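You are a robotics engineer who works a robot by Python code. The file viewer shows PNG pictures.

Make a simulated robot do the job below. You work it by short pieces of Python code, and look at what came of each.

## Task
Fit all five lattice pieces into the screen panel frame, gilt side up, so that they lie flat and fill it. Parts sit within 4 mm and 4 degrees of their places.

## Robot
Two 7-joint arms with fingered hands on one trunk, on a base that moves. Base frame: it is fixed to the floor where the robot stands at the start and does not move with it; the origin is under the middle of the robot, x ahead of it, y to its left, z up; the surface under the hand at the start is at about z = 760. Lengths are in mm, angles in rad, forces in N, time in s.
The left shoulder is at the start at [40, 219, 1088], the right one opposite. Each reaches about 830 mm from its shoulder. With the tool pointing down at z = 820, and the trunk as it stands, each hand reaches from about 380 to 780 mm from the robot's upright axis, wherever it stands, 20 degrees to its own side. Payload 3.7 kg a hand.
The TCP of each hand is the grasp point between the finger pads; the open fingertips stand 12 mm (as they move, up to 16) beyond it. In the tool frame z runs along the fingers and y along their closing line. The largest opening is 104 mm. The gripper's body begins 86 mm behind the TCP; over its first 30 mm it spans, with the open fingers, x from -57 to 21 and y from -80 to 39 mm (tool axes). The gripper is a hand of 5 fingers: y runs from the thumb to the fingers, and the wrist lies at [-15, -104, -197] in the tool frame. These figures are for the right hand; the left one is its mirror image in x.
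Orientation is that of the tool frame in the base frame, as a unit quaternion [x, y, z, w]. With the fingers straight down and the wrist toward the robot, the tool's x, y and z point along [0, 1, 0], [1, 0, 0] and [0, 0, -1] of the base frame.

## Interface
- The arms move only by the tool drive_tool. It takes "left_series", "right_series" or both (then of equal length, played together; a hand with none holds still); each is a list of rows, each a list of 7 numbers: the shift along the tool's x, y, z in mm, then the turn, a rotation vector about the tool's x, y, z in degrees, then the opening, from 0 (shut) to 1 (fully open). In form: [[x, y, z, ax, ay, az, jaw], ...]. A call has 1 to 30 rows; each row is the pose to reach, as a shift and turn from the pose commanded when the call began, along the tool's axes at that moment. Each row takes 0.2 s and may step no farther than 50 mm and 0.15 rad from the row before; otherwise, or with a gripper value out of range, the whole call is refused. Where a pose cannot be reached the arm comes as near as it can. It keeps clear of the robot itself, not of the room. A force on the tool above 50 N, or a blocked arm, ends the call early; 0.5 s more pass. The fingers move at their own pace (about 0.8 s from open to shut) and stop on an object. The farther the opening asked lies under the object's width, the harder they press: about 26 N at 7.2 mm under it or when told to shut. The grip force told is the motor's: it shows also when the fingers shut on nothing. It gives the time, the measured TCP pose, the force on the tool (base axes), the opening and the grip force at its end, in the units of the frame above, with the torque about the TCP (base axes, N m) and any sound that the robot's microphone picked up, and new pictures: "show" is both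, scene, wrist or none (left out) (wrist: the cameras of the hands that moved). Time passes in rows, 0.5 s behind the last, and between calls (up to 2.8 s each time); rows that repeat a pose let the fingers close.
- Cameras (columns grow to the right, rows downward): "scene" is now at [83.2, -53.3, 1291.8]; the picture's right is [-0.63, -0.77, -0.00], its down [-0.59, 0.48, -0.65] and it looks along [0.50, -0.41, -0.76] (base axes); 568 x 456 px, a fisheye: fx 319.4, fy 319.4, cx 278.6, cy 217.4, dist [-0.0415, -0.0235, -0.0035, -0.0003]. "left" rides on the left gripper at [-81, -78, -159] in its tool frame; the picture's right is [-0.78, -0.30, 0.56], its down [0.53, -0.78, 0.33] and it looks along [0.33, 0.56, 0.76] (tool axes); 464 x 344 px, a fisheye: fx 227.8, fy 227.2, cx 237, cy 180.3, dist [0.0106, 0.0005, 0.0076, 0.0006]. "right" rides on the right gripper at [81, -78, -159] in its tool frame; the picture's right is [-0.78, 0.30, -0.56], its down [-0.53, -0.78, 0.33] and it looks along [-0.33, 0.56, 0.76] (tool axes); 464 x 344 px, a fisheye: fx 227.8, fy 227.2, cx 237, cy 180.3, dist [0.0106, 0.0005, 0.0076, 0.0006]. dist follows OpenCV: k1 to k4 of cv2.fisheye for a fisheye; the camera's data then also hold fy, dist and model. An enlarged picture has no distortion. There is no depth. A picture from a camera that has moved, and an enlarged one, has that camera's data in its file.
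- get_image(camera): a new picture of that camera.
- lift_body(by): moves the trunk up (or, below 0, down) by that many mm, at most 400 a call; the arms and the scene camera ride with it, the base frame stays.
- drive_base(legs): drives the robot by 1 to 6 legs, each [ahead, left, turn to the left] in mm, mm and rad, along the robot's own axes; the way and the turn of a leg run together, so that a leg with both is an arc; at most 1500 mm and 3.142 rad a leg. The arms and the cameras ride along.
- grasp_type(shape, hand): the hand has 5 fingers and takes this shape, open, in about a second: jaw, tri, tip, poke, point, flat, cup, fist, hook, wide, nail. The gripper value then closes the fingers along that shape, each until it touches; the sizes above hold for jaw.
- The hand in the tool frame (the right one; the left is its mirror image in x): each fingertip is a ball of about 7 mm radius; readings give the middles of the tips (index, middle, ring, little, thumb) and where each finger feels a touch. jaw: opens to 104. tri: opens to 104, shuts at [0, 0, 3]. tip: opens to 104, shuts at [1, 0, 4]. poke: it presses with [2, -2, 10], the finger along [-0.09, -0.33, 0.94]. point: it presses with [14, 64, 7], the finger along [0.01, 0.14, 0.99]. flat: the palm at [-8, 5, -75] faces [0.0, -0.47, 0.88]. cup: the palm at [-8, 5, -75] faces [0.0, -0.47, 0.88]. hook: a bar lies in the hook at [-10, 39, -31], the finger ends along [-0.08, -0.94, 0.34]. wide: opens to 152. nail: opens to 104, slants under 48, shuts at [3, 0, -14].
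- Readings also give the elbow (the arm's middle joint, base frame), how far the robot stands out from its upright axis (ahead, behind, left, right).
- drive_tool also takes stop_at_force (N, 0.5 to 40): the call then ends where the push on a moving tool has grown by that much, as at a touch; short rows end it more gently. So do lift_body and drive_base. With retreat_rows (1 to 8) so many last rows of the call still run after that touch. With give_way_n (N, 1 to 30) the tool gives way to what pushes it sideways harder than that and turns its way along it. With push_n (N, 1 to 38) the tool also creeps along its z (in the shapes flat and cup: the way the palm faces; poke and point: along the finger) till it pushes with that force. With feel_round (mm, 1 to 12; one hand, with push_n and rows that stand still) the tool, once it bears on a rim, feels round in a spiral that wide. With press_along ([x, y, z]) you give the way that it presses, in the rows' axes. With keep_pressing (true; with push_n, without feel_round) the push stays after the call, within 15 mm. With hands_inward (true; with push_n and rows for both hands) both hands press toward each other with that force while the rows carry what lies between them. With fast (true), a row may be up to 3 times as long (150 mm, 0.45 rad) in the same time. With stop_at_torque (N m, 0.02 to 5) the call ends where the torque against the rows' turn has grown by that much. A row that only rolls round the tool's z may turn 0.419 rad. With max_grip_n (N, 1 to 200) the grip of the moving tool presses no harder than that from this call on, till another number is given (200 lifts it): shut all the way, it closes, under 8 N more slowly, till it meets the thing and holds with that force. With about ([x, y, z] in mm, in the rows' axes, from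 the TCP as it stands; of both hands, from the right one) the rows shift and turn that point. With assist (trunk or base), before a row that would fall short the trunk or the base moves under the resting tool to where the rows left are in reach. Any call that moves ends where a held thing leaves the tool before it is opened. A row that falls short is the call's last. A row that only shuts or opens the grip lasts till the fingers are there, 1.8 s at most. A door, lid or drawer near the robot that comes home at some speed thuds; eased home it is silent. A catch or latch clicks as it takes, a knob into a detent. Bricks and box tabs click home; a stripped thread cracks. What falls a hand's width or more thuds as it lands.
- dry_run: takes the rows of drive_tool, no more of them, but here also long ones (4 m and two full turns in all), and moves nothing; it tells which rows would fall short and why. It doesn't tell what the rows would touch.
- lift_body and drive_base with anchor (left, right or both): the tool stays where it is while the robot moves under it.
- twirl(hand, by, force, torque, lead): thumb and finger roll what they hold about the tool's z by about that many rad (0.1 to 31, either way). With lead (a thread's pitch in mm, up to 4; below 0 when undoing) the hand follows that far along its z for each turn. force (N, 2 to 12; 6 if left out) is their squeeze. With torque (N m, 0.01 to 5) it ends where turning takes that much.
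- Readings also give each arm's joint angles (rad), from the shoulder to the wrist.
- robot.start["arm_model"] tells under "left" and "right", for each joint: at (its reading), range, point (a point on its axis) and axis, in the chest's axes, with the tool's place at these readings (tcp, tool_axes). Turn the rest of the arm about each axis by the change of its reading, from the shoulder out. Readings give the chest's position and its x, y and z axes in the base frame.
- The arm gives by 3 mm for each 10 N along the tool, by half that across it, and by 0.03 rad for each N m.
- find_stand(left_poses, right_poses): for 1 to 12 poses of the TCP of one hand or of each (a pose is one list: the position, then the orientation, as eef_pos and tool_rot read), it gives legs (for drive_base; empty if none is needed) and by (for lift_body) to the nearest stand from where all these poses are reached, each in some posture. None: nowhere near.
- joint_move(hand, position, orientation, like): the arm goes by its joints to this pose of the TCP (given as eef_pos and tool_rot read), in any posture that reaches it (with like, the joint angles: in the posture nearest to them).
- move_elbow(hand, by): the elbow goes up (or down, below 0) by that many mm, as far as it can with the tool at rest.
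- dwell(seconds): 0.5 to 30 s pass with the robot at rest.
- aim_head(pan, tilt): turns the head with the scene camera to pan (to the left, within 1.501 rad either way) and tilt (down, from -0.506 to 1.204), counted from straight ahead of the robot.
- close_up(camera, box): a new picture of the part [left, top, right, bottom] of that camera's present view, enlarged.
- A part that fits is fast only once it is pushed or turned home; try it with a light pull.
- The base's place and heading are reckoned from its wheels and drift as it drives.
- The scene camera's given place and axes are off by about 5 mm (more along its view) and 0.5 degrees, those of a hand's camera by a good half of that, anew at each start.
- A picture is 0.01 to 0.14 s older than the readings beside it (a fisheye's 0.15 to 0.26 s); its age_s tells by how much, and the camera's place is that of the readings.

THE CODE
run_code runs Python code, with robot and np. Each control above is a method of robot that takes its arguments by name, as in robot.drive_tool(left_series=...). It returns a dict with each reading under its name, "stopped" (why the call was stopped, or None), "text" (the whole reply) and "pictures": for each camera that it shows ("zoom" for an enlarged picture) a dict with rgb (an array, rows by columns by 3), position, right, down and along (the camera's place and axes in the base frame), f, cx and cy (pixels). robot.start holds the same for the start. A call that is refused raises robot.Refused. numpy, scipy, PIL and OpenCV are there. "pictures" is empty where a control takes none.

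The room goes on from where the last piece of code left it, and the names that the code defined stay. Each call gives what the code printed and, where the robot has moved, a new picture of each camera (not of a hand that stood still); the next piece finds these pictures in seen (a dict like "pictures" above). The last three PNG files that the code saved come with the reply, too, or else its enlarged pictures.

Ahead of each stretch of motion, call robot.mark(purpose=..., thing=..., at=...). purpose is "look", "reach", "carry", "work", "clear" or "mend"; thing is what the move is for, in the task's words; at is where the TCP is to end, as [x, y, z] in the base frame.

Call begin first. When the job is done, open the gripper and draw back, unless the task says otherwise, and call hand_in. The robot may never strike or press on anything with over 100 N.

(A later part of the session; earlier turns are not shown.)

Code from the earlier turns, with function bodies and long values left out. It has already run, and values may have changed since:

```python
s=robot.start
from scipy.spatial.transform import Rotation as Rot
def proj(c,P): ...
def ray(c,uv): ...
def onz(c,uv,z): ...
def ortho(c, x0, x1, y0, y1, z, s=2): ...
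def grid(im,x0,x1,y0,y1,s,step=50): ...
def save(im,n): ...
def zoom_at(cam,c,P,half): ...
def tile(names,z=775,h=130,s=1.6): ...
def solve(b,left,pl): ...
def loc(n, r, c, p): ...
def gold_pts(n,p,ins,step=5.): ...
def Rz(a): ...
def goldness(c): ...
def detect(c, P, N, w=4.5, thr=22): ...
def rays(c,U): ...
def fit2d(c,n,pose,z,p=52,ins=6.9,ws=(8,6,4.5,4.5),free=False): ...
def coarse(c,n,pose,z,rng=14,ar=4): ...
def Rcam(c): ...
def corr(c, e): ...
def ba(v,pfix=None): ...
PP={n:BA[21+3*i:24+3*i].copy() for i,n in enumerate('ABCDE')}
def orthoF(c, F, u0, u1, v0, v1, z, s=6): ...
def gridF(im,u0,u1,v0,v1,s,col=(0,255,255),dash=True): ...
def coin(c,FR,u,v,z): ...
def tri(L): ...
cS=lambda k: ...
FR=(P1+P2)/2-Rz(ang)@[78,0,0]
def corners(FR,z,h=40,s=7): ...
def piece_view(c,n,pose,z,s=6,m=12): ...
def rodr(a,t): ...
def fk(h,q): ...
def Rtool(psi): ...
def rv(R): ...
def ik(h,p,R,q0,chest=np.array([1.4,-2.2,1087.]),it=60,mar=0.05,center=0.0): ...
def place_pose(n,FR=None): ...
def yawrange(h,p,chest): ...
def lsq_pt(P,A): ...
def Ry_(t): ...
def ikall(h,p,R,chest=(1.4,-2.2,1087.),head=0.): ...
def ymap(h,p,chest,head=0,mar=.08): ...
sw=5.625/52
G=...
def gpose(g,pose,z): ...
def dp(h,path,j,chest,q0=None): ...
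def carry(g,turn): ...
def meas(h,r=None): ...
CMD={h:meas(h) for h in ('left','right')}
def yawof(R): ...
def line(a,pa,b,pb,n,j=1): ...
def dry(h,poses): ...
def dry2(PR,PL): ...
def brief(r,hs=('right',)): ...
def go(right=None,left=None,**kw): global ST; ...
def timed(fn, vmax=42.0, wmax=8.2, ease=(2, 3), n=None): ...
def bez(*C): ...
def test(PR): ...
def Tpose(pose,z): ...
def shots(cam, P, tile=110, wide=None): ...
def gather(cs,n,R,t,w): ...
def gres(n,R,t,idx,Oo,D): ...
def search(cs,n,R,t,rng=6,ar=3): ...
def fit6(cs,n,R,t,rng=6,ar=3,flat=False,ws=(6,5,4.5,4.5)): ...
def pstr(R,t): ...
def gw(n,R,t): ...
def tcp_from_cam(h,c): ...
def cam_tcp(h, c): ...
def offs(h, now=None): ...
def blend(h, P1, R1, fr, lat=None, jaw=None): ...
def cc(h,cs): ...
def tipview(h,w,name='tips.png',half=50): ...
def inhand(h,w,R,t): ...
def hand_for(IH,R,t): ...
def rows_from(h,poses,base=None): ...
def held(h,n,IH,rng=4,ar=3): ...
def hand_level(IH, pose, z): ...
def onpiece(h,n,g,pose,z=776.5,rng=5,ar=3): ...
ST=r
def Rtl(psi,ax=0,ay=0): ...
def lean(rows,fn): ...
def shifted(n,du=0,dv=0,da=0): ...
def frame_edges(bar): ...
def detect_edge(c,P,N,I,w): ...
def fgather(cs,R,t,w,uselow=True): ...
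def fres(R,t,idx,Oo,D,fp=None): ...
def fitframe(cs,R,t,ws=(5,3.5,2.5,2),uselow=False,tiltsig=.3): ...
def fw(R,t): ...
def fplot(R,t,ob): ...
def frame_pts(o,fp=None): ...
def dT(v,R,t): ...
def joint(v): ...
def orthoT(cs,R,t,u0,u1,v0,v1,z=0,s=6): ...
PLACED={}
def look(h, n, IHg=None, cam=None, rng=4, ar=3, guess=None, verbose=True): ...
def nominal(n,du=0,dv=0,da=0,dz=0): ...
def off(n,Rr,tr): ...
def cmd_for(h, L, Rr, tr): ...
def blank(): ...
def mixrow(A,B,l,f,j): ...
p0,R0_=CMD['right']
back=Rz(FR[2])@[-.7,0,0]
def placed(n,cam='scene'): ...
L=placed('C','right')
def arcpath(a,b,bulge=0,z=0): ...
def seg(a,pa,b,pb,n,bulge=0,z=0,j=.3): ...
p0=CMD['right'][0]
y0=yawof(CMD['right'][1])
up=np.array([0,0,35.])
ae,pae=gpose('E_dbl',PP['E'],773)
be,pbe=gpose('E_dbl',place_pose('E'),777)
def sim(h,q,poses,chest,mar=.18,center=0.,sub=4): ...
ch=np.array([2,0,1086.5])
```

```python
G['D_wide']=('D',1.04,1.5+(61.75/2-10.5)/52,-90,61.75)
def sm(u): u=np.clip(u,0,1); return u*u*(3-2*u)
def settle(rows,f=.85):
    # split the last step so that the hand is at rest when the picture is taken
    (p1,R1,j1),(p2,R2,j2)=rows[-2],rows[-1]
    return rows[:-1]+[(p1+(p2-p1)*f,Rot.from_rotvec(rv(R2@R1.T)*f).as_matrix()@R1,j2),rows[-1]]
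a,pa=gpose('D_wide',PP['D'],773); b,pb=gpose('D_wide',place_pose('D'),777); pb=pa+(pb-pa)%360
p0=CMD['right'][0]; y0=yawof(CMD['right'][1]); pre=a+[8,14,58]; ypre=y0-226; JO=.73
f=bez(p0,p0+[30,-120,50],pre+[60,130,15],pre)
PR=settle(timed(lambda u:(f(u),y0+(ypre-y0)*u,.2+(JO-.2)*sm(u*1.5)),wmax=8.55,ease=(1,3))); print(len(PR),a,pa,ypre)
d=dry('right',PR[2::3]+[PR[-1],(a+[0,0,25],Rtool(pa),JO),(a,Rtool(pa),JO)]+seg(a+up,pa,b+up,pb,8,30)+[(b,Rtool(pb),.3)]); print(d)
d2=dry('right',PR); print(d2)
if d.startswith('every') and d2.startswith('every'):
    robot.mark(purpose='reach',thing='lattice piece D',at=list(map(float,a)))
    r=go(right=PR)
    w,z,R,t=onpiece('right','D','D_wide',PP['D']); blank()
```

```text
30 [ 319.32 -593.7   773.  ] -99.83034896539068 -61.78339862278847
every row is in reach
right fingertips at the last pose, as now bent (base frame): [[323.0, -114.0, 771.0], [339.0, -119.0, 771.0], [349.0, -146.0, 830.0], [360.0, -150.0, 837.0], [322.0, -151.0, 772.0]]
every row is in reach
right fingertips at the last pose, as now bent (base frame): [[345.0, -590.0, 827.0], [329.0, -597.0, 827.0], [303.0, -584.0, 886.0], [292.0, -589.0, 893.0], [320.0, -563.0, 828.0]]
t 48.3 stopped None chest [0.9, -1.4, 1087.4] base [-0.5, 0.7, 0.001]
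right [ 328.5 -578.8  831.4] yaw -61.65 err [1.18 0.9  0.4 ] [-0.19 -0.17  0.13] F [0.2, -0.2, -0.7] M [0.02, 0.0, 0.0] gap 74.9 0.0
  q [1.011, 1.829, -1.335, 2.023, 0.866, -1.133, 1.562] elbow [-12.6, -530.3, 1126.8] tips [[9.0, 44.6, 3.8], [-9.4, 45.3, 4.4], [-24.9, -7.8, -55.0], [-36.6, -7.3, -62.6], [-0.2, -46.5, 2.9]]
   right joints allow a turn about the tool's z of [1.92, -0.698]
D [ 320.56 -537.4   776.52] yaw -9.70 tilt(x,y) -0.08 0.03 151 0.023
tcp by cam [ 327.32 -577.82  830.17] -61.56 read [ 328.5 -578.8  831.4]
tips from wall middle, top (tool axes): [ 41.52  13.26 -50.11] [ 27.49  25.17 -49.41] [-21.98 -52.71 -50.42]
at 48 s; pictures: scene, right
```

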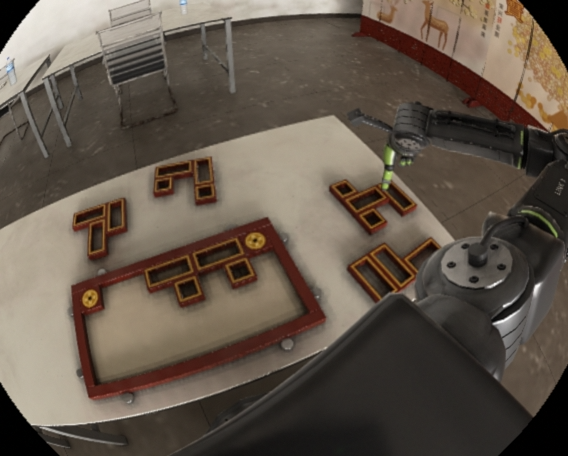

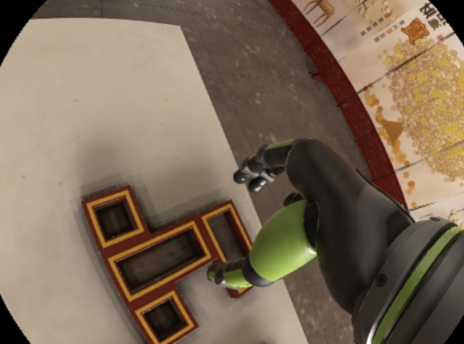

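```python
def approach(h,g,w,R,t,jo,depth=4.2,clear=22,turnpre=0):
    n,r_,c_,a_,_=G[g]; pose=np.array([t[0],t[1],np.degrees(np.arctan2(R[1,0],R[0,0]))]); a,pa=gpose(g,pose,t[2]-depth)
    P1,R1=offs(h,cam_tcp(h,w))(a,Rtool(pa+turnpre)); A=CMD[h]; B=(P1+[0,0,clear],R1)
    ang=np.degrees(np.linalg.norm(rv(R1@A[1].T))); k=max(2,int(np.ceil(ang/8.2+.5))); wts=np.r_[.5,np.ones(k-1)]; fr=np.cumsum(wts)/wts.sum()
    rows=[mixrow(A,B,u,u,jo) for u in fr]+[(P1+[0,0,d],R1,jo) for d in (clear*.6,clear*.3,2.5,.5,0)]
    return rows
rows=approach('right','D_wide',w,R,t,JO)
d=dry('right',rows+seg(a+up,pa,b+up,pb,12,30)+[(b,Rtool(pb),.3)]); print(d)
if d.startswith('every'):
    r=go(right=rows,stop_at_force=4)
    w,z,R,t=onpiece('right','D','D_wide',PP['D']); tipview('right',w,half=70)
```

```text
every row is in reach
right fingertips at the last pose, as now bent (base frame): [[329.0, -89.0, 771.0], [347.0, -92.0, 771.0], [349.0, -147.0, 830.0], [360.0, -151.0, 837.0], [315.0, -178.0, 772.0]]
t 51.4 stopped None chest [1.2, -1.4, 1087.4] base [-0.5, 0.7, 0.001]
right [ 318.7 -592.   771.6] yaw -99.98 err [ 0.92  2.65 -1.55] [-0.22 -0.3  -0.06] F [-0.6, 0.5, 0.4] M [0.02, -0.01, 0.03] gap 74.9 0.0
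  q [0.951, 1.581, -1.347, 1.819, 0.897, -1.506, 2.135] elbow [56.1, -536.7, 1083.2] tips [[9.0, 44.6, 3.8], [-9.4, 45.3, 4.4], [-24.9, -7.8, -55.0], [-36.6, -7.3, -62.6], [-0.2, -46.5, 2.9]]
   right joints allow a turn about the tool's z of [1.396, -1.396]
D [ 321.67 -538.68  776.38] yaw -9.77 tilt(x,y) 0.10 -0.05 122 0.015
tcp by cam [ 319.83 -593.36  771.67] -99.88 read [ 318.7 -592.   771.6]
tips from wall middle, top (tool axes): [ 9.78 43.8   8.32] [-8.62 44.46  8.88] [  0.76 -47.32   7.62]
at 51 s; pictures: scene, right, tips.png
```

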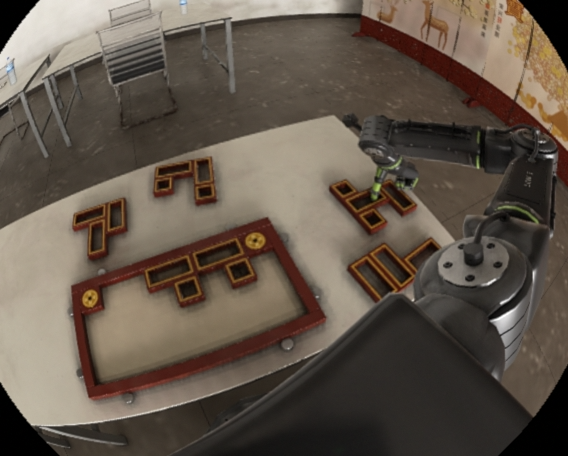

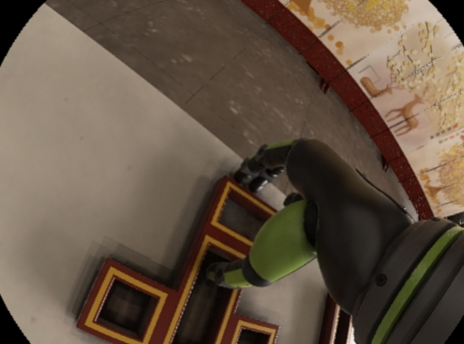

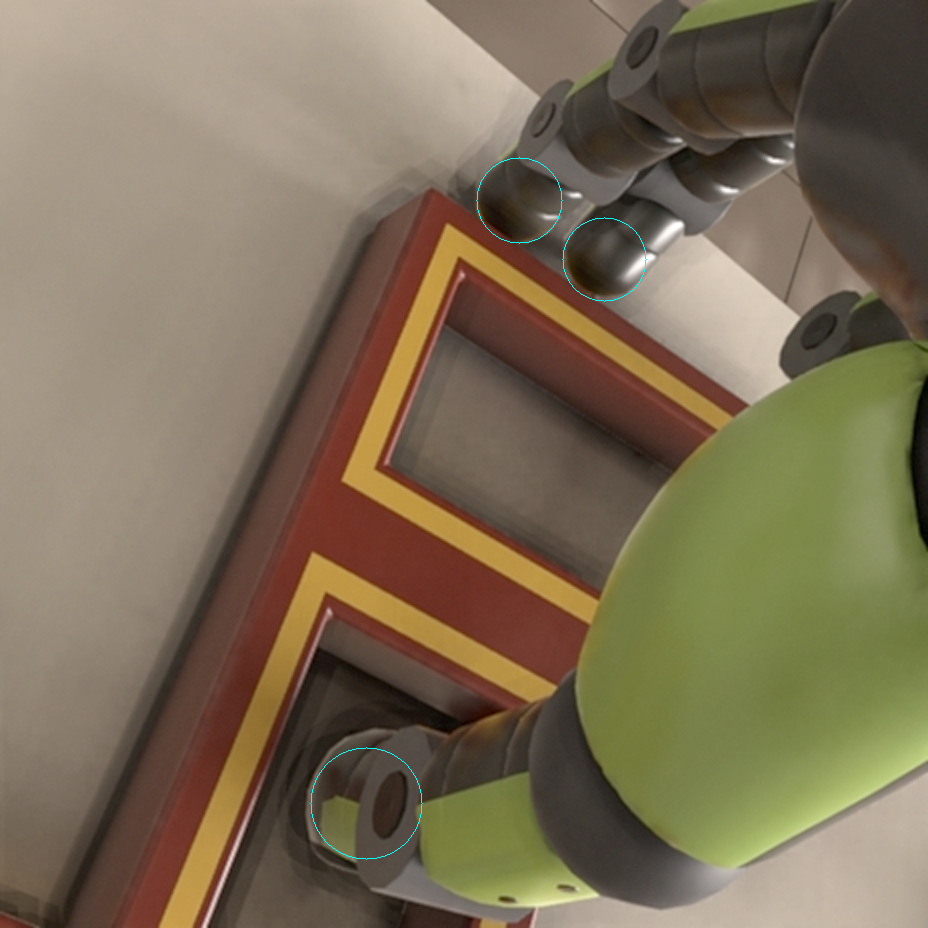

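```python
IH=inhand('right',w,R,t); p0,R0_=CMD['right']; J=(61.75-5.8)/104
b,pb=gpose('D_wide',place_pose('D'),777); pb=pa+(pb-pa)%360
robot.mark(purpose='carry',thing='lattice piece D',at=list(map(float,b)))
r=go(right=[(p0,R0_,J),(p0,R0_,J)]+[(p0+[0,0,d],R0_,J) for d in (3,10,19,27,33,35)])
w,z,R,t,IH=held('right','D',IH,rng=6,ar=6); tipview('right',w,half=70)
```

```text
t 54.1 stopped None chest [1.3, -1.6, 1087.4] base [-0.5, 0.7, 0.001]
right [ 319.4 -593.3  807.6] yaw -99.98 err [ 1.62  1.35 -0.55] [-0.21 -0.18 -0.06] F [-0.4, -0.4, -0.5] M [-0.04, -0.02, -0.01] gap 58.2 6.8
  q [0.991, 1.618, -1.286, 1.854, 0.932, -1.581, 2.077] elbow [44.9, -537.8, 1092.0] tips [[9.0, 35.9, 4.2], [-8.8, 35.2, 4.2], [-25.3, -4.3, -66.3], [-37.1, -5.0, -70.5], [0.1, -37.2, 2.5]]
   right_touch [[9.5, 31.6, 3.7], [-8.7, 30.0, 3.9], None, None, [-0.3, -31.1, 3.3]]
   right joints allow a turn about the tool's z of [1.396, -1.396]
held [ 320.93 -537.44  809.95] yaw -9.70 tilt(x,y) -1.04 -1.43 117 0.021 in hand [ -7.75 -55.13  -3.77] change [-0.17 -0.94  0.95] [-0.74  1.47 -0.07]
at 54 s; pictures: scene, right, tips.png
```

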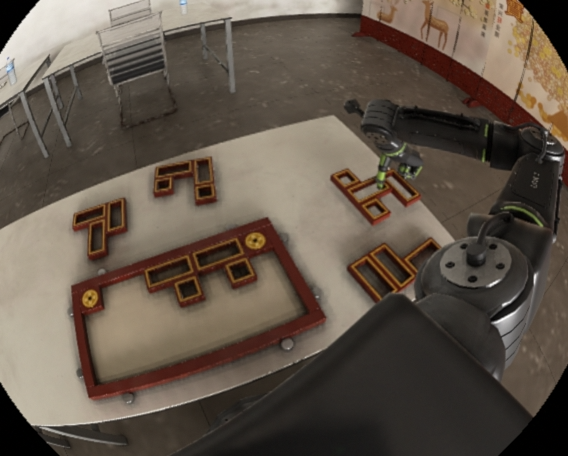

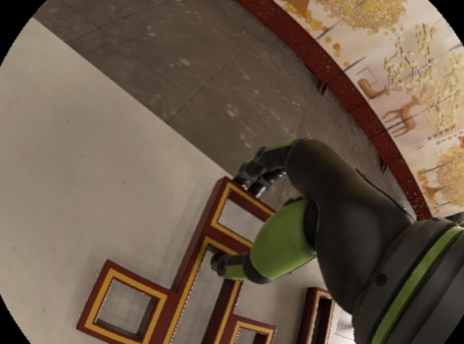

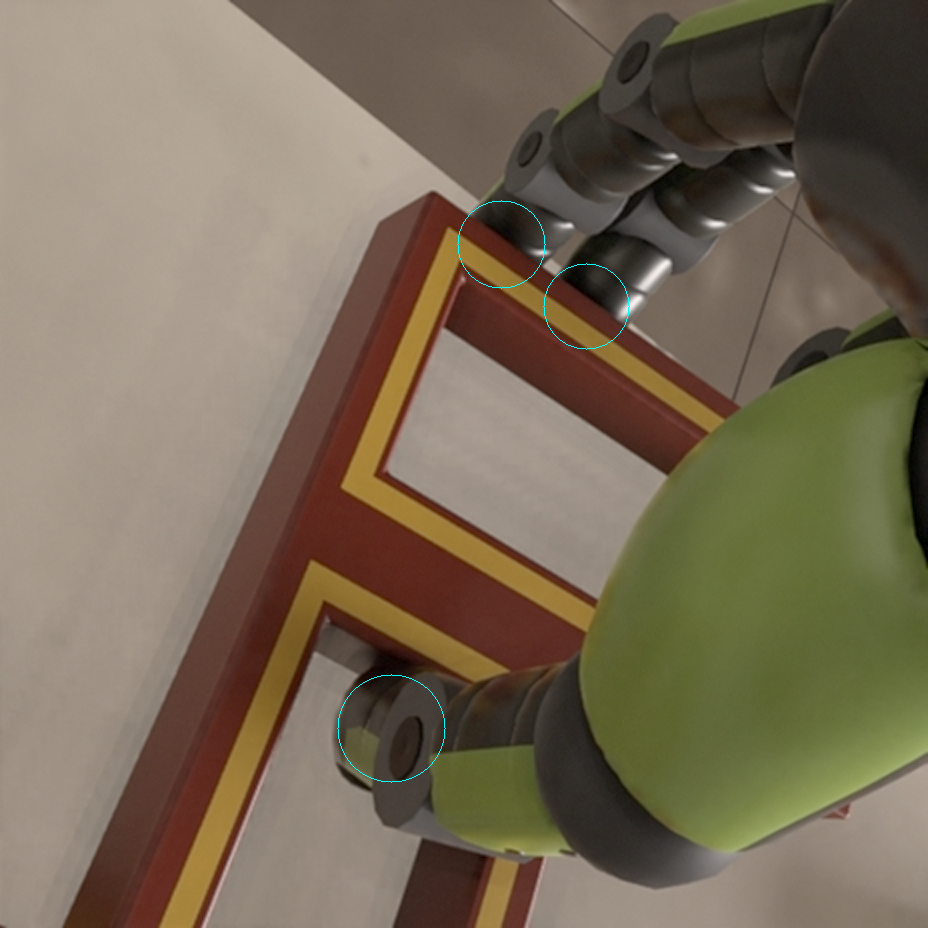

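```python
def carry_rows(h,n,IH,j,sign,clear=9,bulge=25,rise=12,tgt=None,via=None):
    Pd,Rd=hand_for(IH,*Tpose(place_pose(n) if tgt is None else tgt,781+16+clear))
    p0,R0_=CMD[h]; y0=yawof(R0_); y1=yawof(Rd); dy=(y1-y0+180)%360-180
    if sign and dy*sign<0: dy+=360*sign
    l0=np.degrees(rv(Rtool(y0).T@R0_)); l1=np.degrees(rv(Rtool(y1).T@Rd))
    d=(p0+Pd)[:2]/2-[40,-219 if h=='right' else 219]; d=np.r_[d/np.linalg.norm(d)*bulge/.75,rise/.75]
    f=bez(p0,p0+(Pd-p0)/3+d,p0+(Pd-p0)*2/3+d,Pd) if via is None else bez(p0,*via,Pd)
    rows=timed(lambda u:(f(u),y0+dy*u,j),wmax=8.3,vmax=36,ease=(2,3))
    return settle(lean(rows,lambda u:l0+(l1-l0)*u))
PR=carry_rows('right','D',IH,J,1); print(len(PR),PR[-1][0])
d=dry('right',PR+[(PR[-1][0]-[0,0,26],PR[-1][1],J)]); print(d)
if d.startswith('every'):
    r=go(right=PR)
    L=look('right','D',IH,rng=5,ar=4); print(L['IH'][1]-IH[1],np.degrees(rv(L['IH'][0]@IH[0].T)))
    LS=look('right','D',L['IH'],cam='scene'); blank()
```

```text
25 [ 323.19 -134.16  801.44]
every row is in reach
right fingertips at the last pose, as now bent (base frame): [[327.0, -96.0, 768.0], [344.0, -101.0, 769.0], [347.0, -143.0, 840.0], [358.0, -146.0, 845.0], [316.0, -169.0, 771.0]]
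t 60.1 stopped None chest [1.1, 0.4, 1088.6] base [-0.5, 0.7, 0.001]
right [ 326.3 -133.9  799.4] yaw 74.70 err [ 3.11  0.26 -2.04] [-0.02 -0.21 -0.56] F [-0.3, 0.6, -1.4] M [0.02, -0.02, -0.02] gap 57.5 5.9
  q [1.052, 1.127, -1.351, 2.32, 1.306, -0.899, -0.164] elbow [177.7, -494.1, 1016.5] tips [[9.0, 35.9, 4.2], [-8.8, 35.2, 4.2], [-25.3, -4.3, -66.3], [-37.1, -5.0, -70.5], [0.1, -37.2, 2.5]]
   right_touch [[8.8, 31.2, 3.8], [-8.9, 31.2, 3.4], None, None, [-0.3, -30.1, 3.3]]
   right joints allow a turn about the tool's z of [0.524, -3.491]
right frame [367.93 -58.77 779.36] yaw -14.36 tilt(x,y) 0.06 0.17 310 0.3 | piece pts 128 0.024
   D off (u,v,z) [ 1.45  1.49 22.59] turn -0.55 tilt about u,v 0.12 -0.29
[ 0.13  0.03 -0.08] [ 0.06 -0.15 -0.04]
scene frame [368.18 -59.63 779.89] yaw -14.55 tilt(x,y) 0.04 0.02 332 0.12 | piece pts 104 0.015
   D off (u,v,z) [ 1.91  1.47 22.6 ] turn -0.47 tilt about u,v 0.07 -0.30
at 60 s; pictures: scene, right
```

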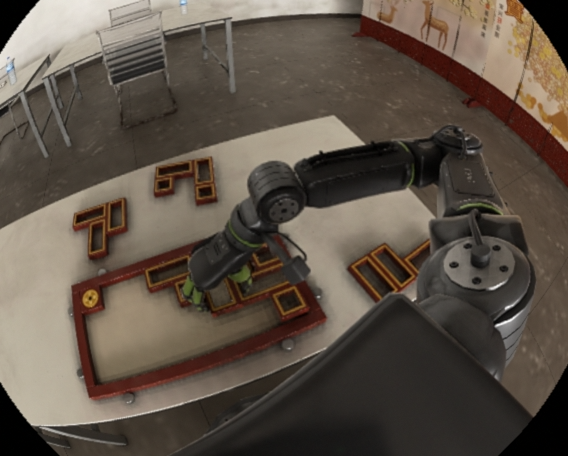

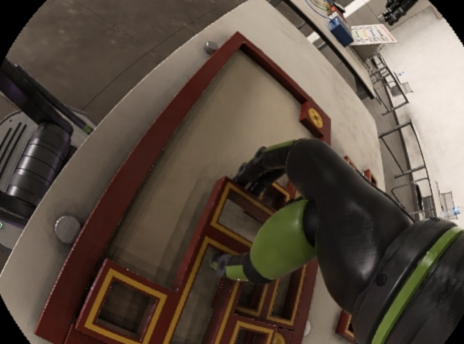

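```python
def fuse(L,LS,ws=.8):
    # hand camera's result, with the piece-to-frame pose drawn toward the scene camera's
    Rr=Rot.from_rotvec(rv(LS['Rr']@L['Rr'].T)*ws).as_matrix()@L['Rr']; tr=L['tr']+(LS['tr']-L['tr'])*ws
    o=dict(L); o['Rr'],o['tr']=Rr,tr; o['Rf']=L['R']@Rr.T; o['tf']=L['t']-o['Rf']@tr; return o
LF=fuse(L,LS)
A=CMD['right']; B=cmd_for('right',LF,*nominal('D',0,.2,0,18))
r=go(right=[mixrow(A,B,l,f,J) for l,f in ((.6,.3),(1,.7),(1,.95),(1,1))])
L=look('right','D',L['IH'],rng=3,ar=2); LS=look('right','D',L['IH'],cam='scene'); blank()
```

```text
t 61.1 stopped None chest [1.2, 0.4, 1088.6] base [-0.5, 0.7, 0.001]
right [ 323.2 -134.5  794.1] yaw 75.62 err [ 2.59  0.37 -2.71] [-0.36 -0.35 -0.13] F [0.1, -0.1, -0.7] M [0.04, -0.01, 0.02] gap 57.5 5.6
  q [1.044, 1.126, -1.36, 2.318, 1.3, -0.899, -0.182] elbow [175.7, -496.3, 1017.9] tips [[9.0, 35.9, 4.2], [-8.8, 35.2, 4.2], [-25.3, -4.3, -66.3], [-37.1, -5.0, -70.5], [0.1, -37.2, 2.5]]
   right_touch [[8.4, 31.3, 4.2], [-9.2, 31.2, 4.7], None, None, [0.2, -30.8, 3.1]]
   right joints allow a turn about the tool's z of [0.524, -3.491]
right frame [368.2  -58.18 778.23] yaw -14.48 tilt(x,y) 0.01 0.24 311 0.28 | piece pts 125 0.024
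   D off (u,v,z) [ 0.23  0.21 18.6 ] turn 0.36 tilt about u,v -0.22 -0.39
scene frame [368.27 -59.48 779.88] yaw -14.56 tilt(x,y) 0.01 0.03 341 0.12 | piece pts 104 0.024
   D off (u,v,z) [ 0.63  0.23 18.2 ] turn 0.44 tilt about u,v -0.27 -0.29
at 61 s; pictures: scene, right
```

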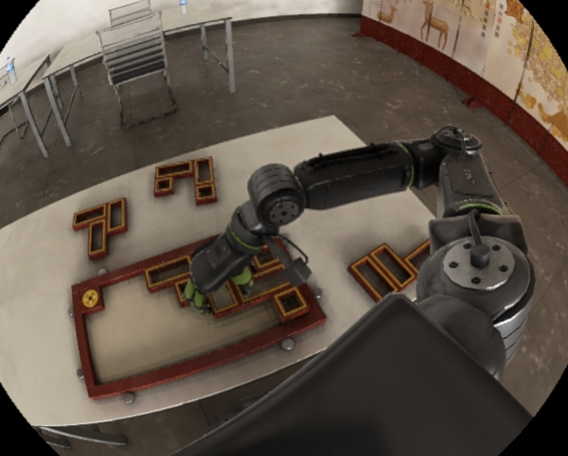

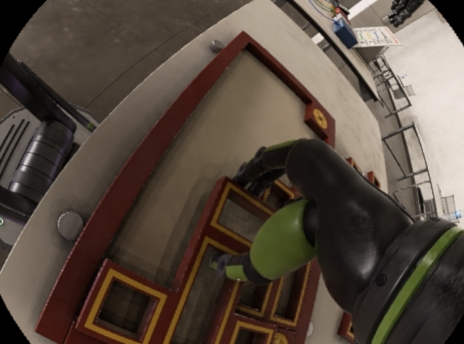

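```python
LF=fuse(L,LS,.7)
A=CMD['right']; B=cmd_for('right',LF,*nominal('D',-.05,.2,.2,17)); Cc=cmd_for('right',LF,*nominal('D',-.05,.1,.2,-1.0))
rows=[mixrow(A,B,1,.4,J),mixrow(A,B,1,1,J)]+[mixrow(B,Cc,f,f,J) for f in (.1,.25,.47,.7,.87,.97,1)]
r=go(right=rows,stop_at_force=5)
L=look('right','D',L['IH'],rng=3,ar=2); LS=look('right','D',L['IH'],cam='scene'); blank()
```

```text
t 63.1 stopped None chest [1.0, 0.4, 1088.6] base [-0.5, 0.7, 0.001]
right [ 325.6 -133.1  775.6] yaw 75.52 err [ 5.43  1.74 -2.18] [-0.17 -0.2  -0.03] F [-0.1, -1.0, 2.0] M [0.06, -0.02, -0.05] gap 57.6 5.5
  q [1.03, 1.119, -1.408, 2.285, 1.278, -0.848, -0.201] elbow [173.2, -495.3, 1011.6] tips [[9.0, 35.9, 4.2], [-8.8, 35.2, 4.2], [-25.3, -4.3, -66.3], [-37.1, -5.0, -70.5], [0.1, -37.2, 2.5]]
   right_touch [[9.9, 32.4, 6.1], [-8.9, 30.9, 4.5], None, None, [-0.4, -30.6, 3.3]]
   right joints allow a turn about the tool's z of [0.698, -3.491]
right frame [369.03 -58.08 778.37] yaw -14.50 tilt(x,y) 0.14 0.10 298 0.31 | piece pts 121 0.03
   D off (u,v,z) [-0.08 -0.38  0.71] turn 0.03 tilt about u,v -0.15 0.26
scene frame [368.26 -59.59 779.87] yaw -14.57 tilt(x,y) 0.01 0.02 348 0.12 | piece pts 108 0.018
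   D off (u,v,z) [ 0.86 -0.13 -0.07] turn -0.02 tilt about u,v -0.08 -0.10
at 63 s; pictures: scene, right
```

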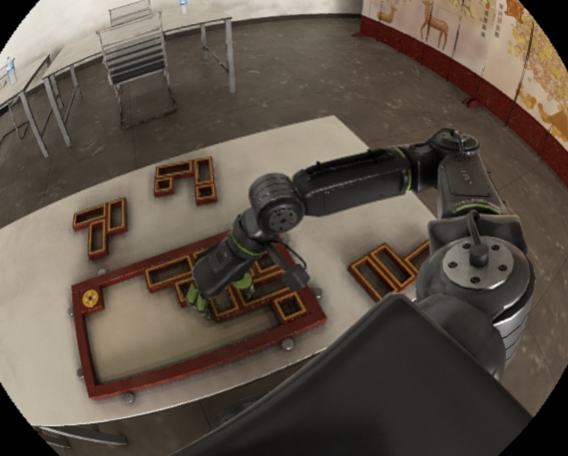

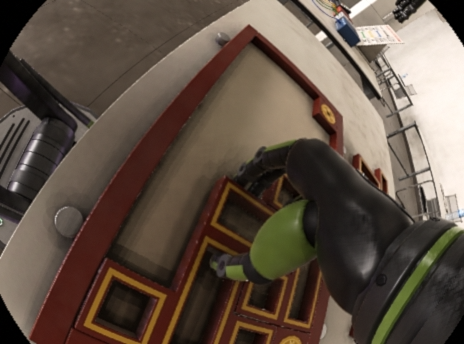

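```python
G['E_wide']=('E',.667,.5-(61.75/2-10.5)/52,90,61.75)
a,pa=gpose('E_wide',PP['E'],772.5); b,pb=gpose('E_wide',place_pose('E'),777)
p0,R0_=CMD['right']; y0=yawof(R0_); l0=np.degrees(rv(Rtool(y0).T@R0_))
rel=[(p0,R0_,.68),(p0,R0_,.68)]+[(p0+[0,0,d],R0_,.68) for d in (4,13)]
pre=a+[0,0,30]; st=p0+[0,0,13]
f=bez(st,st+[0,0,45],st+[10,-120,45],pre+[70,30,45],pre+[0,0,25],pre)
mv=settle(lean(timed(lambda u:(f(u),y0+(pa-y0)*u,.68+(JO-.68)*sm(u*3-.5)),vmax=34,ease=(1,3)),lambda u:l0*(1-u)))
PR=rel+mv; print(len(PR)); print(np.array([x[0] for x in mv]).round())
d=dry('right',PR+[(a,Rtool(pa),JO)]+seg(a+up,pa,b+up,pb,29-len(PR)-1,35)+[(b,Rtool(pb),.3)]); print(d)
o=sim('right',ST['right_joint angles'],PR+[(a,Rtool(pa),JO)]+seg(a+up,pa,b+up,pb,8,35),ch); print([int(x[2][2]) for x in o],o[len(PR)])
if d.startswith('every'):
    robot.mark(purpose='reach',thing='lattice piece E',at=list(map(float,a)))
    r=go(right=PR)
    w,z,R,t=onpiece('right','E','E_wide',PP['E']); LD=placed('D'); LC=placed('C'); blank()
```

```text
17
[[ 320. -141.  805.]
 [ 318. -169.  821.]
 [ 312. -200.  828.]
 [ 302. -230.  832.]
 [ 289. -260.  835.]
 [ 273. -288.  836.]
 [ 254. -314.  835.]
 [ 233. -338.  833.]
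 [ 209. -360.  827.]
 [ 191. -373.  819.]
 [ 180. -380.  810.]
 [ 177. -381.  804.]
 [ 177. -381.  802.]]
every row is in reach
right fingertips at the last pose, as now bent (base frame): [[318.0, 13.0, 770.0], [336.0, 9.0, 770.0], [340.0, -35.0, 840.0], [352.0, -38.0, 845.0], [308.0, -60.0, 771.0]]
[1012, 1012, 1014, 1017, 1025, 1042, 1058, 1073, 1089, 1104, 1119, 1131, 1141, 1147, 1148, 1147, 1147, 1139, 1133, 1114, 1086, 1061, 1041, 1024, 1009, 996] (array([ 1.07,  1.99, -1.71,  2.15,  2.21, -0.91, -1.74]), np.True_, array([ -58.64, -514.12, 1139.77]))
t 68.2 stopped None chest [0.3, -0.2, 1087.3] base [-0.5, 0.7, 0.001]
right [ 178.7 -379.9  800. ] yaw 82.66 err [ 1.66  1.02 -2.5 ] [-0.47 -0.2  -0.45] F [0.3, 0.7, 0.7] M [0.01, 0.02, 0.01] gap 76.3 0.0
  q [1.065, 2.046, -1.606, 2.204, 2.217, -0.969, -1.679] elbow [-70.5, -511.1, 1149.1] tips [[8.9, 43.8, 3.7], [-9.6, 44.9, 4.0], [-25.8, -6.8, -56.2], [-35.3, -8.3, -62.4], [0.4, -45.4, 3.2]]
   right joints allow a turn about the tool's z of [1.047, -2.443]
E [ 171.34 -434.24  776.57] yaw -6.85 tilt(x,y) -0.09 -0.02 107 0.029
tcp by cam [ 180.01 -379.06  800.08] 82.79 read [ 178.7 -379.9  800. ]
tips from wall middle, top (tool axes): [  6.54  44.59 -19.74] [-11.97  45.57 -19.5 ] [ -1.39 -44.67 -20.52]
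scene frame [368.33 -59.45 779.93] yaw -14.55 tilt(x,y) 0.01 0.02 503 0.14 | piece pts 173 0.037
   D off (u,v,z) [ 0.48 -0.25  0.22] turn 0.07 tilt about u,v -0.04 0.03
scene frame [368.33 -59.45 779.92] yaw -14.55 tilt(x,y) 0.01 0.02 507 0.14 | piece pts 185 0.101
   C off (u,v,z) [0.63 0.27 0.23] turn -0.05 tilt about u,v -0.11 0.12
at 68 s; pictures: scene, right
```

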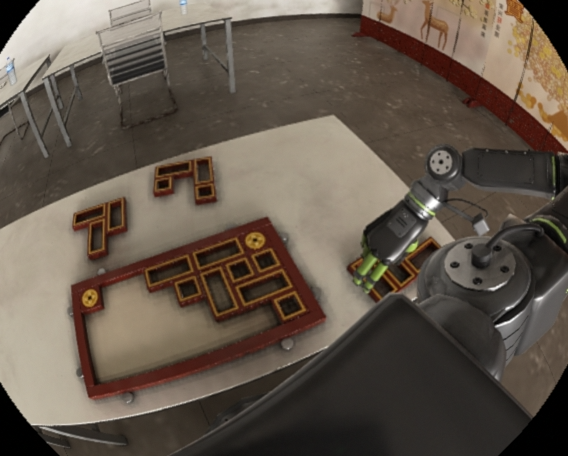

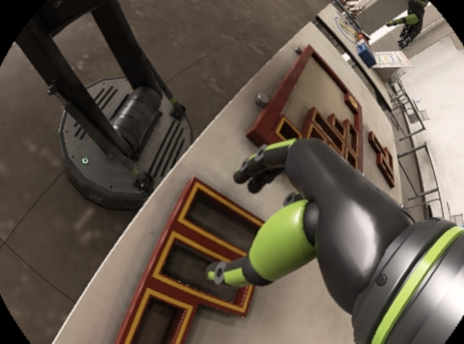

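```python
PLACED['D']=(LD['Rr'],LD['tr'])
def pick_rows(h,g,w,R,t,jo,j,depth=4.0,lift=(3,10,19,27,33,35),turnpre=0):
    n,r_,c_,a_,_=G[g]; pose=np.array([t[0],t[1],np.degrees(np.arctan2(R[1,0],R[0,0]))]); a,pa=gpose(g,pose,t[2]-depth)
    now=cam_tcp(h,w); Rw=Rtool(pa+turnpre); a=a+Rw@[0,.6,0]; B=offs(h,now)(a,Rw); A=CMD[h]
    rows=[mixrow(A,B,l,f,jo) for l,f in ((.6,.15),(1,.4),(1,.65),(1,.85),(1,.97),(1,1))]+[(B[0],B[1],j)]*2+[(B[0]+[0,0,d],B[1],j) for d in lift]
    return rows,(Rw.T@R,Rw.T@(t-a))
J=(61.75-5.8)/104
rows,IH=pick_rows('right','E_wide',w,R,t,JO,J)
r=go(right=rows,stop_at_force=6)
w,z,R,t,IH=held('right','E',IH,rng=6,ar=6); tipview('right',w,half=70)
```

```text
t 72.8 stopped None chest [0.4, -0.3, 1087.3] base [-0.5, 0.7, 0.001]
right [ 175.7 -379.3  809.5] yaw 83.23 err [ 0.72  1.56 -0.49] [-0.27 -0.08 -0.24] F [0.6, 0.9, -0.9] M [0.04, 0.0, 0.0] gap 57.2 4.9
  q [1.065, 2.061, -1.583, 2.21, 2.236, -1.002, -1.681] elbow [-75.0, -509.4, 1152.3] tips [[9.5, 34.9, 4.5], [-7.6, 35.1, 3.6], [-24.8, -3.9, -65.2], [-36.9, -5.5, -69.9], [-0.5, -38.6, 3.5]]
   right_touch [[9.2, 30.2, 4.3], [-8.0, 29.7, 4.0], None, None, [-0.2, -31.9, 2.6]]
   right joints allow a turn about the tool's z of [1.047, -2.443]
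held [ 169.68 -435.01  810.97] yaw -7.00 tilt(x,y) 0.46 0.53 85 0.011 in hand [  0.3  -56.06  -3.45] change [ 0.32 -0.41  0.55] [-0.41  0.41  0.25]
at 73 s; pictures: scene, right, tips.png
```

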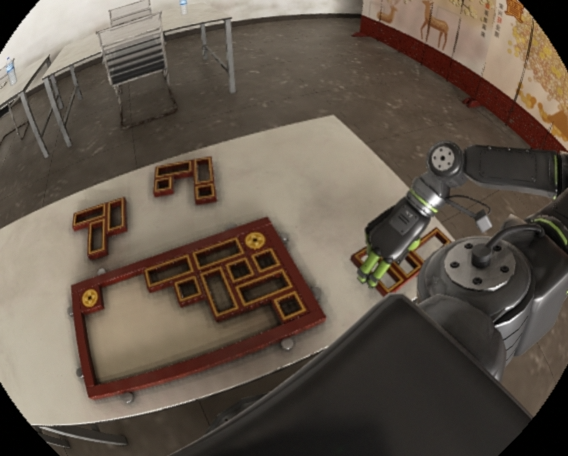

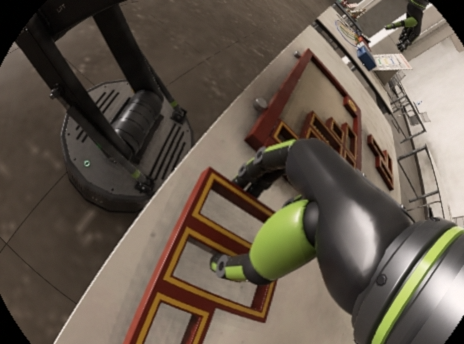

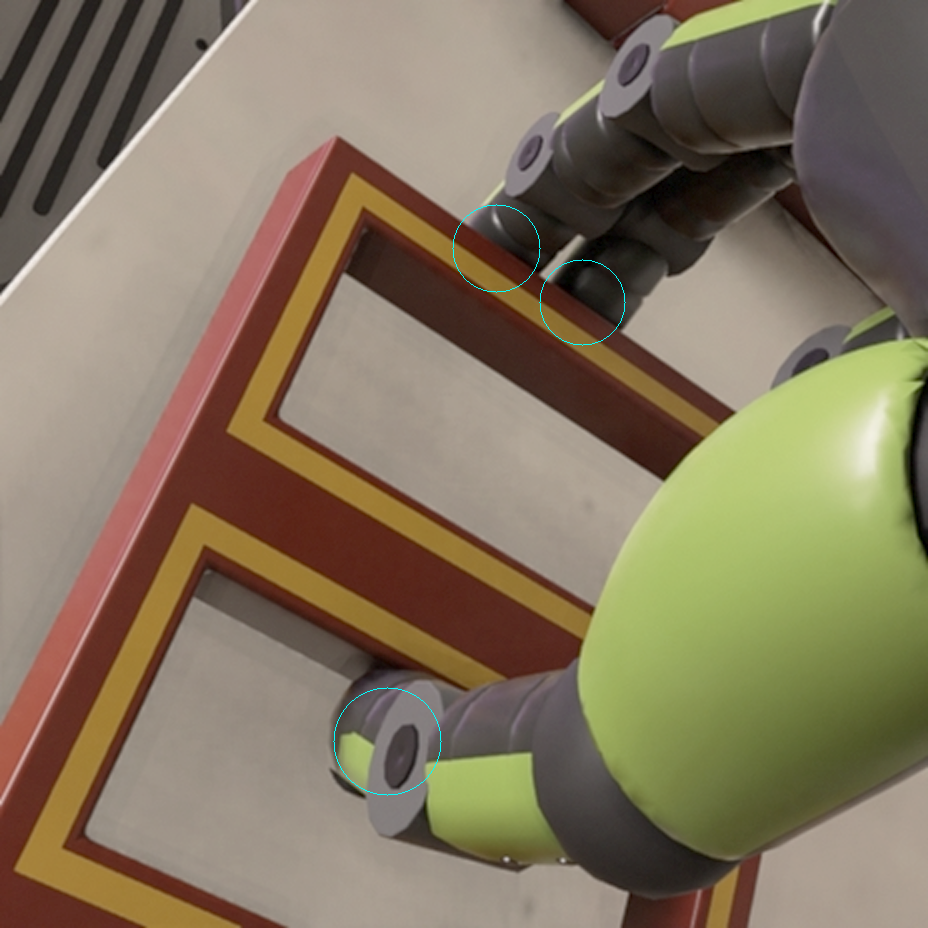

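```python
PR=carry_rows('right','E',IH,J,0,clear=8,bulge=35,rise=10,tgt=shifted('E',-1.2,1.0,.3)); print(len(PR),PR[-1][0])
d=dry('right',PR+[(PR[-1][0]-[0,0,26],PR[-1][1],J)]); print(d)
if d.startswith('every'):
    robot.mark(purpose='carry',thing='lattice piece E',at=list(map(float,PR[-1][0]-[0,0,24])))
    r=go(right=PR)
    L=look('right','E',IH,rng=5,ar=4); print(L['IH'][1]-IH[1],np.degrees(rv(L['IH'][0]@IH[0].T)))
    LS=look('right','E',L['IH'],cam='scene'); blank()
```

```text
15 [313.7  -22.26 801.24]
every row is in reach
right fingertips at the last pose, as now bent (base frame): [[317.0, 15.0, 768.0], [333.0, 10.0, 768.0], [339.0, -31.0, 838.0], [351.0, -36.0, 843.0], [307.0, -58.0, 770.0]]
t 77.1 stopped None chest [1.5, 0.0, 1089.0] base [-0.5, 0.7, 0.001]
right [315.9 -21.8 797.5] yaw 75.86 err [ 2.2   0.46 -3.74] [-0.48 -0.3  -0.15] F [-0.6, 0.4, -1.2] M [0.03, 0.02, -0.01] gap 57.9 6.1
  q [1.08, 0.728, -1.405, 2.272, 1.058, -1.051, 0.194] elbow [261.8, -415.3, 971.8] tips [[9.5, 34.9, 4.5], [-8.9, 34.5, 3.8], [-25.2, -5.4, -64.9], [-36.9, -5.5, -69.9], [-0.5, -38.6, 3.5]]
   right_touch [[9.1, 30.4, 3.9], [-9.1, 30.2, 3.8], None, None, [-0.1, -31.7, 3.1]]
   right joints allow a turn about the tool's z of [1.222, -3.491]
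right frame [369.17 -59.81 777.76] yaw -14.47 tilt(x,y) 0.04 0.07 138 0.08 | piece pts 96 0.018
   E off (u,v,z) [ 1.73  1.86 19.66] turn 0.31 tilt about u,v 0.26 -0.09
[-0.34 -0.03  0.78] [-0.49  0.06 -0.05]
scene frame [368.39 -59.72 779.7 ] yaw -14.52 tilt(x,y) 0.09 0.06 352 0.16 | piece pts 109 0.05
   E off (u,v,z) [ 2.05  1.77 19.31] turn 0.31 tilt about u,v 0.28 -0.07
at 77 s; pictures: scene, right
```

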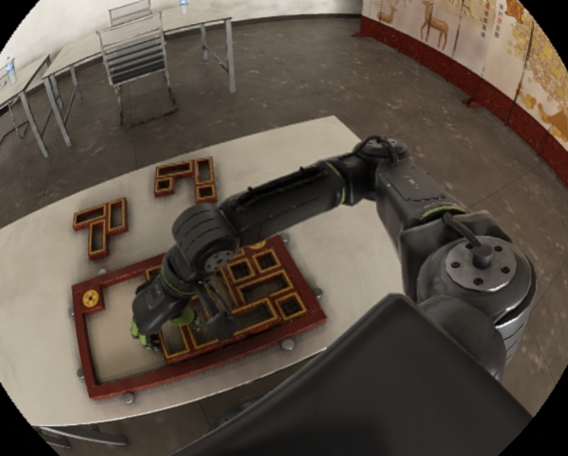

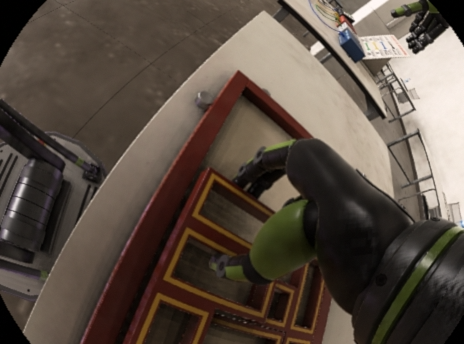

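```python
LF=fuse(L,LS,.5)
A=CMD['right']; B=cmd_for('right',LF,*nominal('E',-.1,1.3,.1,18)); B2=cmd_for('right',LF,*nominal('E',-.1,1.2,.1,11)); Cc=cmd_for('right',LF,*nominal('E',-.9,-.8,.1,-.7))
rows=[mixrow(A,B,.8,.3,J),mixrow(A,B,1,1,J)]+[mixrow(B,B2,f,f,J) for f in (.22,.55,1)]+[mixrow(B2,Cc,f,f,J) for f in (.4,.75,.95,1)]
r=go(right=rows,stop_at_force=5)
L=look('right','E',L['IH'],rng=3,ar=2); LS=look('right','E',L['IH'],cam='scene'); blank()
```

```text
t 79.4 stopped None chest [1.8, 0.0, 1089.0] base [-0.5, 0.7, 0.001]
right [313.1 -23.9 778.6] yaw 75.63 err [ 2.59  0.25 -2.19] [-0.42 -0.08 -0.16] F [2.2, -2.0, -0.4] M [0.03, 0.0, -0.02] gap 57.4 4.9
  q [1.037, 0.73, -1.428, 2.26, 1.002, -1.026, 0.192] elbow [255.2, -418.3, 966.6] tips [[9.0, 36.3, 4.5], [-9.1, 35.8, 3.9], [-25.2, -5.4, -64.9], [-36.6, -6.1, -70.1], [-1.6, -38.2, 3.8]]
   right_touch [[8.8, 30.0, 3.9], [-9.2, 29.7, 4.0], None, None, [-1.0, -31.3, 3.3]]
   right joints allow a turn about the tool's z of [1.222, -3.491]
right frame [369.56 -58.99 779.59] yaw -14.22 tilt(x,y) 0.10 0.21 138 0.14 | piece pts 101 0.022
   E off (u,v,z) [-1.6   0.16  0.21] turn -0.29 tilt about u,v -0.04 0.30
scene frame [368.38 -59.68 779.62] yaw -14.51 tilt(x,y) 0.12 0.01 323 0.15 | piece pts 105 0.038
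   E off (u,v,z) [-0.76 -0.54  0.67] turn -0.07 tilt about u,v -0.11 0.27
at 79 s; pictures: scene, right
```

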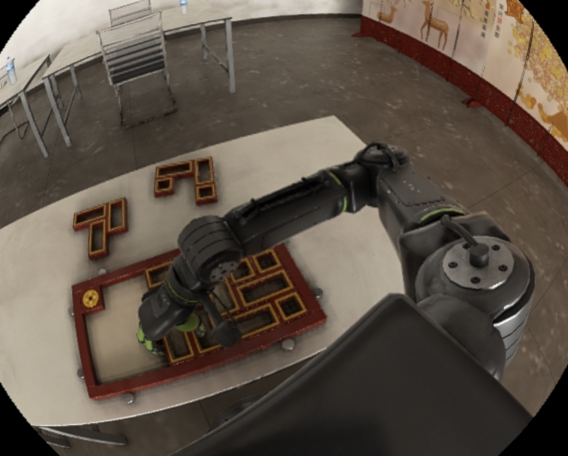

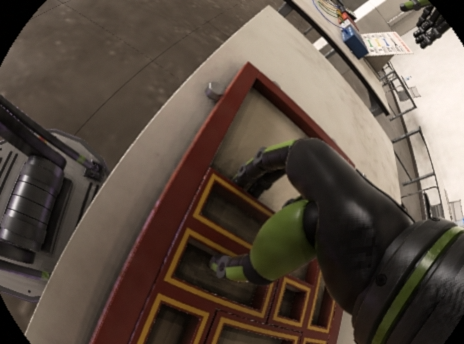

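```python
G['B_notch']=('B',.5-sw,.89,0,9.75); JB=.165
a,pa=gpose('B_notch',PP['B'],772.5); b,pb=gpose('B_notch',place_pose('B'),777); pb=pa+(pb-pa)%360
p0,R0_=CMD['right']; y0=yawof(R0_); l0=np.degrees(rv(Rtool(y0).T@R0_)); p0=p0+Rz(FR[2])@[.3,0,-.5]
rel=[(p0,R0_,.68),(p0,R0_,.68)]+[(p0+[0,0,d],R0_,.68) for d in (4,13)]
pre=a+[0,0,30]; st=p0+[0,0,13]
f=bez(st,st+[0,0,50],st+[90,-55,45],pre+[-70,45,35],pre+[0,0,25],pre)
mv=settle(lean(timed(lambda u:(f(u),y0+(pa-y0)*sm(u*1.1-.05),.68+(JB-.68)*sm(u*2.2-.5)),vmax=38,ease=(1,3)),lambda u:l0*(1-u)))
PR=rel+mv; print(len(PR)); print(np.array([[*x[0],yawof(x[1]),x[2]] for x in mv]).round(1))
d=dry('right',PR+[(a,Rtool(pa),JB)]+seg(a+up,pa,b+up,pb,29-len(PR)-1,0)+[(b,Rtool(pb),.3)]); print(d)
if d.startswith('every'):
    robot.mark(purpose='reach',thing='lattice piece B',at=list(map(float,a)))
    r=go(right=PR)
    w,z,R,t=onpiece('right','B','B_notch',PP['B']); LE=placed('E'); blank()
```

```text
21
[[ 316.4  -27.5  809.7   75.4    0.7]
 [ 344.4  -43.6  824.6   68.8    0.7]
 [ 373.5  -59.9  830.2   61.     0.7]
 [ 402.1  -75.7  832.9   53.2    0.6]
 [ 430.6  -91.4  834.3   45.4    0.6]
 [ 459.  -106.9  834.9   37.6    0.5]
 [ 487.3 -122.4  834.9   29.8    0.4]
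 [ 515.4 -137.7  834.4   22.     0.3]
 [ 543.3 -153.   833.4   14.2    0.3]
 [ 570.8 -168.1  832.     6.4    0.2]
 [ 598.  -183.1  830.    -1.4    0.2]
 [ 624.8 -197.9  827.3   -9.2    0.2]
 [ 651.2 -212.8  823.1  -17.     0.2]
 [ 671.1 -224.2  817.9  -22.9    0.2]
 [ 684.8 -232.3  810.3  -26.3    0.2]
 [ 687.6 -234.1  803.7  -26.5    0.2]
 [ 688.2 -234.4  802.5  -26.5    0.2]]
every row is in reach
right fingertips at the last pose, as now bent (base frame): [[310.0, 76.0, 770.0], [315.0, 94.0, 770.0], [358.0, 99.0, 839.0], [362.0, 110.0, 844.0], [384.0, 67.0, 771.0]]
t 84.5 stopped None chest [3.4, 0.8, 1087.6] base [-0.5, 0.7, 0.001]
right [ 690.7 -234.5  802. ] yaw -26.66 err [ 2.54 -0.06 -0.5 ] [-0.47  0.11 -0.16] F [0.3, -0.3, -0.4] M [0.03, 0.0, -0.01] gap 17.4 0.0
  q [1.251, 0.415, -1.211, 0.991, 0.642, -1.253, 1.07] elbow [324.4, -329.8, 1001.9] tips [[7.8, 16.4, 3.3], [-8.3, 15.9, 3.4], [-25.2, -7.3, -55.5], [-35.9, -7.7, -62.7], [0.2, -17.8, 3.7]]
   right joints allow a turn about the tool's z of [0.698, -1.222]
B [ 670.66 -243.38  774.59] yaw -26.43 tilt(x,y) -0.02 -0.12 109 0.017
tcp by cam [ 691.52 -235.7   800.99] -26.61 read [ 690.7 -234.5  802. ]
tips from wall middle, top (tool axes): [  9.53  17.45 -23.06] [ -6.57  16.9  -23.03] [  2.03 -16.77 -22.63]
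scene frame [368.33 -59.66 779.79] yaw -14.55 tilt(x,y) -0.00 0.01 438 0.13 | piece pts 169 0.056
   E off (u,v,z) [-0.69 -0.91  0.06] turn 0.05 tilt about u,v 0.00 -0.21
at 84 s; pictures: scene, right
```

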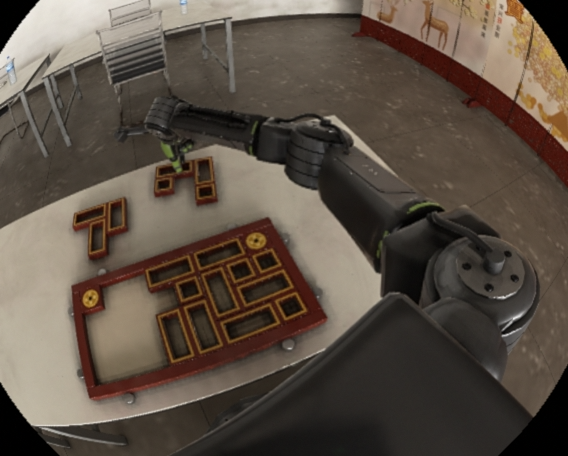

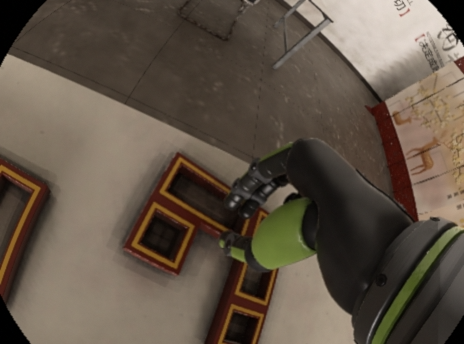

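```python
PLACED['E']=(LE['Rr'],LE['tr'])
rows,IH=pick_rows('right','B_notch',w,R,t,JB,.045,depth=4.3)
r=go(right=rows[:6],stop_at_force=3)
w,z,R,t=onpiece('right','B','B_notch',PP['B'],z=775.5); tipview('right',w)
```

```text
t 86.4 stopped stopped in row 6 (right hand): the force on the tool changed by as much as was asked; the commanded pose now lies on the row's line, as far along as the tool got chest [3.3, 0.9, 1088.1] base [-0.5, 0.7, 0.001]
right [ 687.6 -236.3  776.2] yaw -26.66 err [0. 0. 0.] [0. 0. 0.] F [-0.3, -0.7, 1.1] M [0.02, -0.03, -0.04] gap 16.9 0.0
  q [1.222, 0.414, -1.244, 0.97, 0.639, -1.192, 1.1] elbow [322.2, -329.2, 995.5] tips [[7.8, 16.4, 3.3], [-8.3, 15.9, 3.4], [-25.2, -7.3, -55.5], [-35.9, -7.7, -62.7], [0.2, -17.8, 3.7]]
   right_touch [None, [-9.3, 33.6, 0.8], None, None, None]
   right joints allow a turn about the tool's z of [0.698, -1.222]
   stopped in row 6 (right hand) the force on the tool changed by as much as was asked; the commanded pose now lies on the row's line, as far along as the tool got
B [ 668.83 -241.62  776.44] yaw -26.50 tilt(x,y) 0.14 0.05 96 0.02
tcp by cam [ 689.58 -235.8   775.87] -26.61 read [ 687.6 -236.3  776.2]
tips from wall middle, top (tool axes): [ 7.86 18.13  3.72] [-8.24 17.6   3.86] [  0.32 -16.08   4.41]
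at 86 s; pictures: scene, right, tips.png
```

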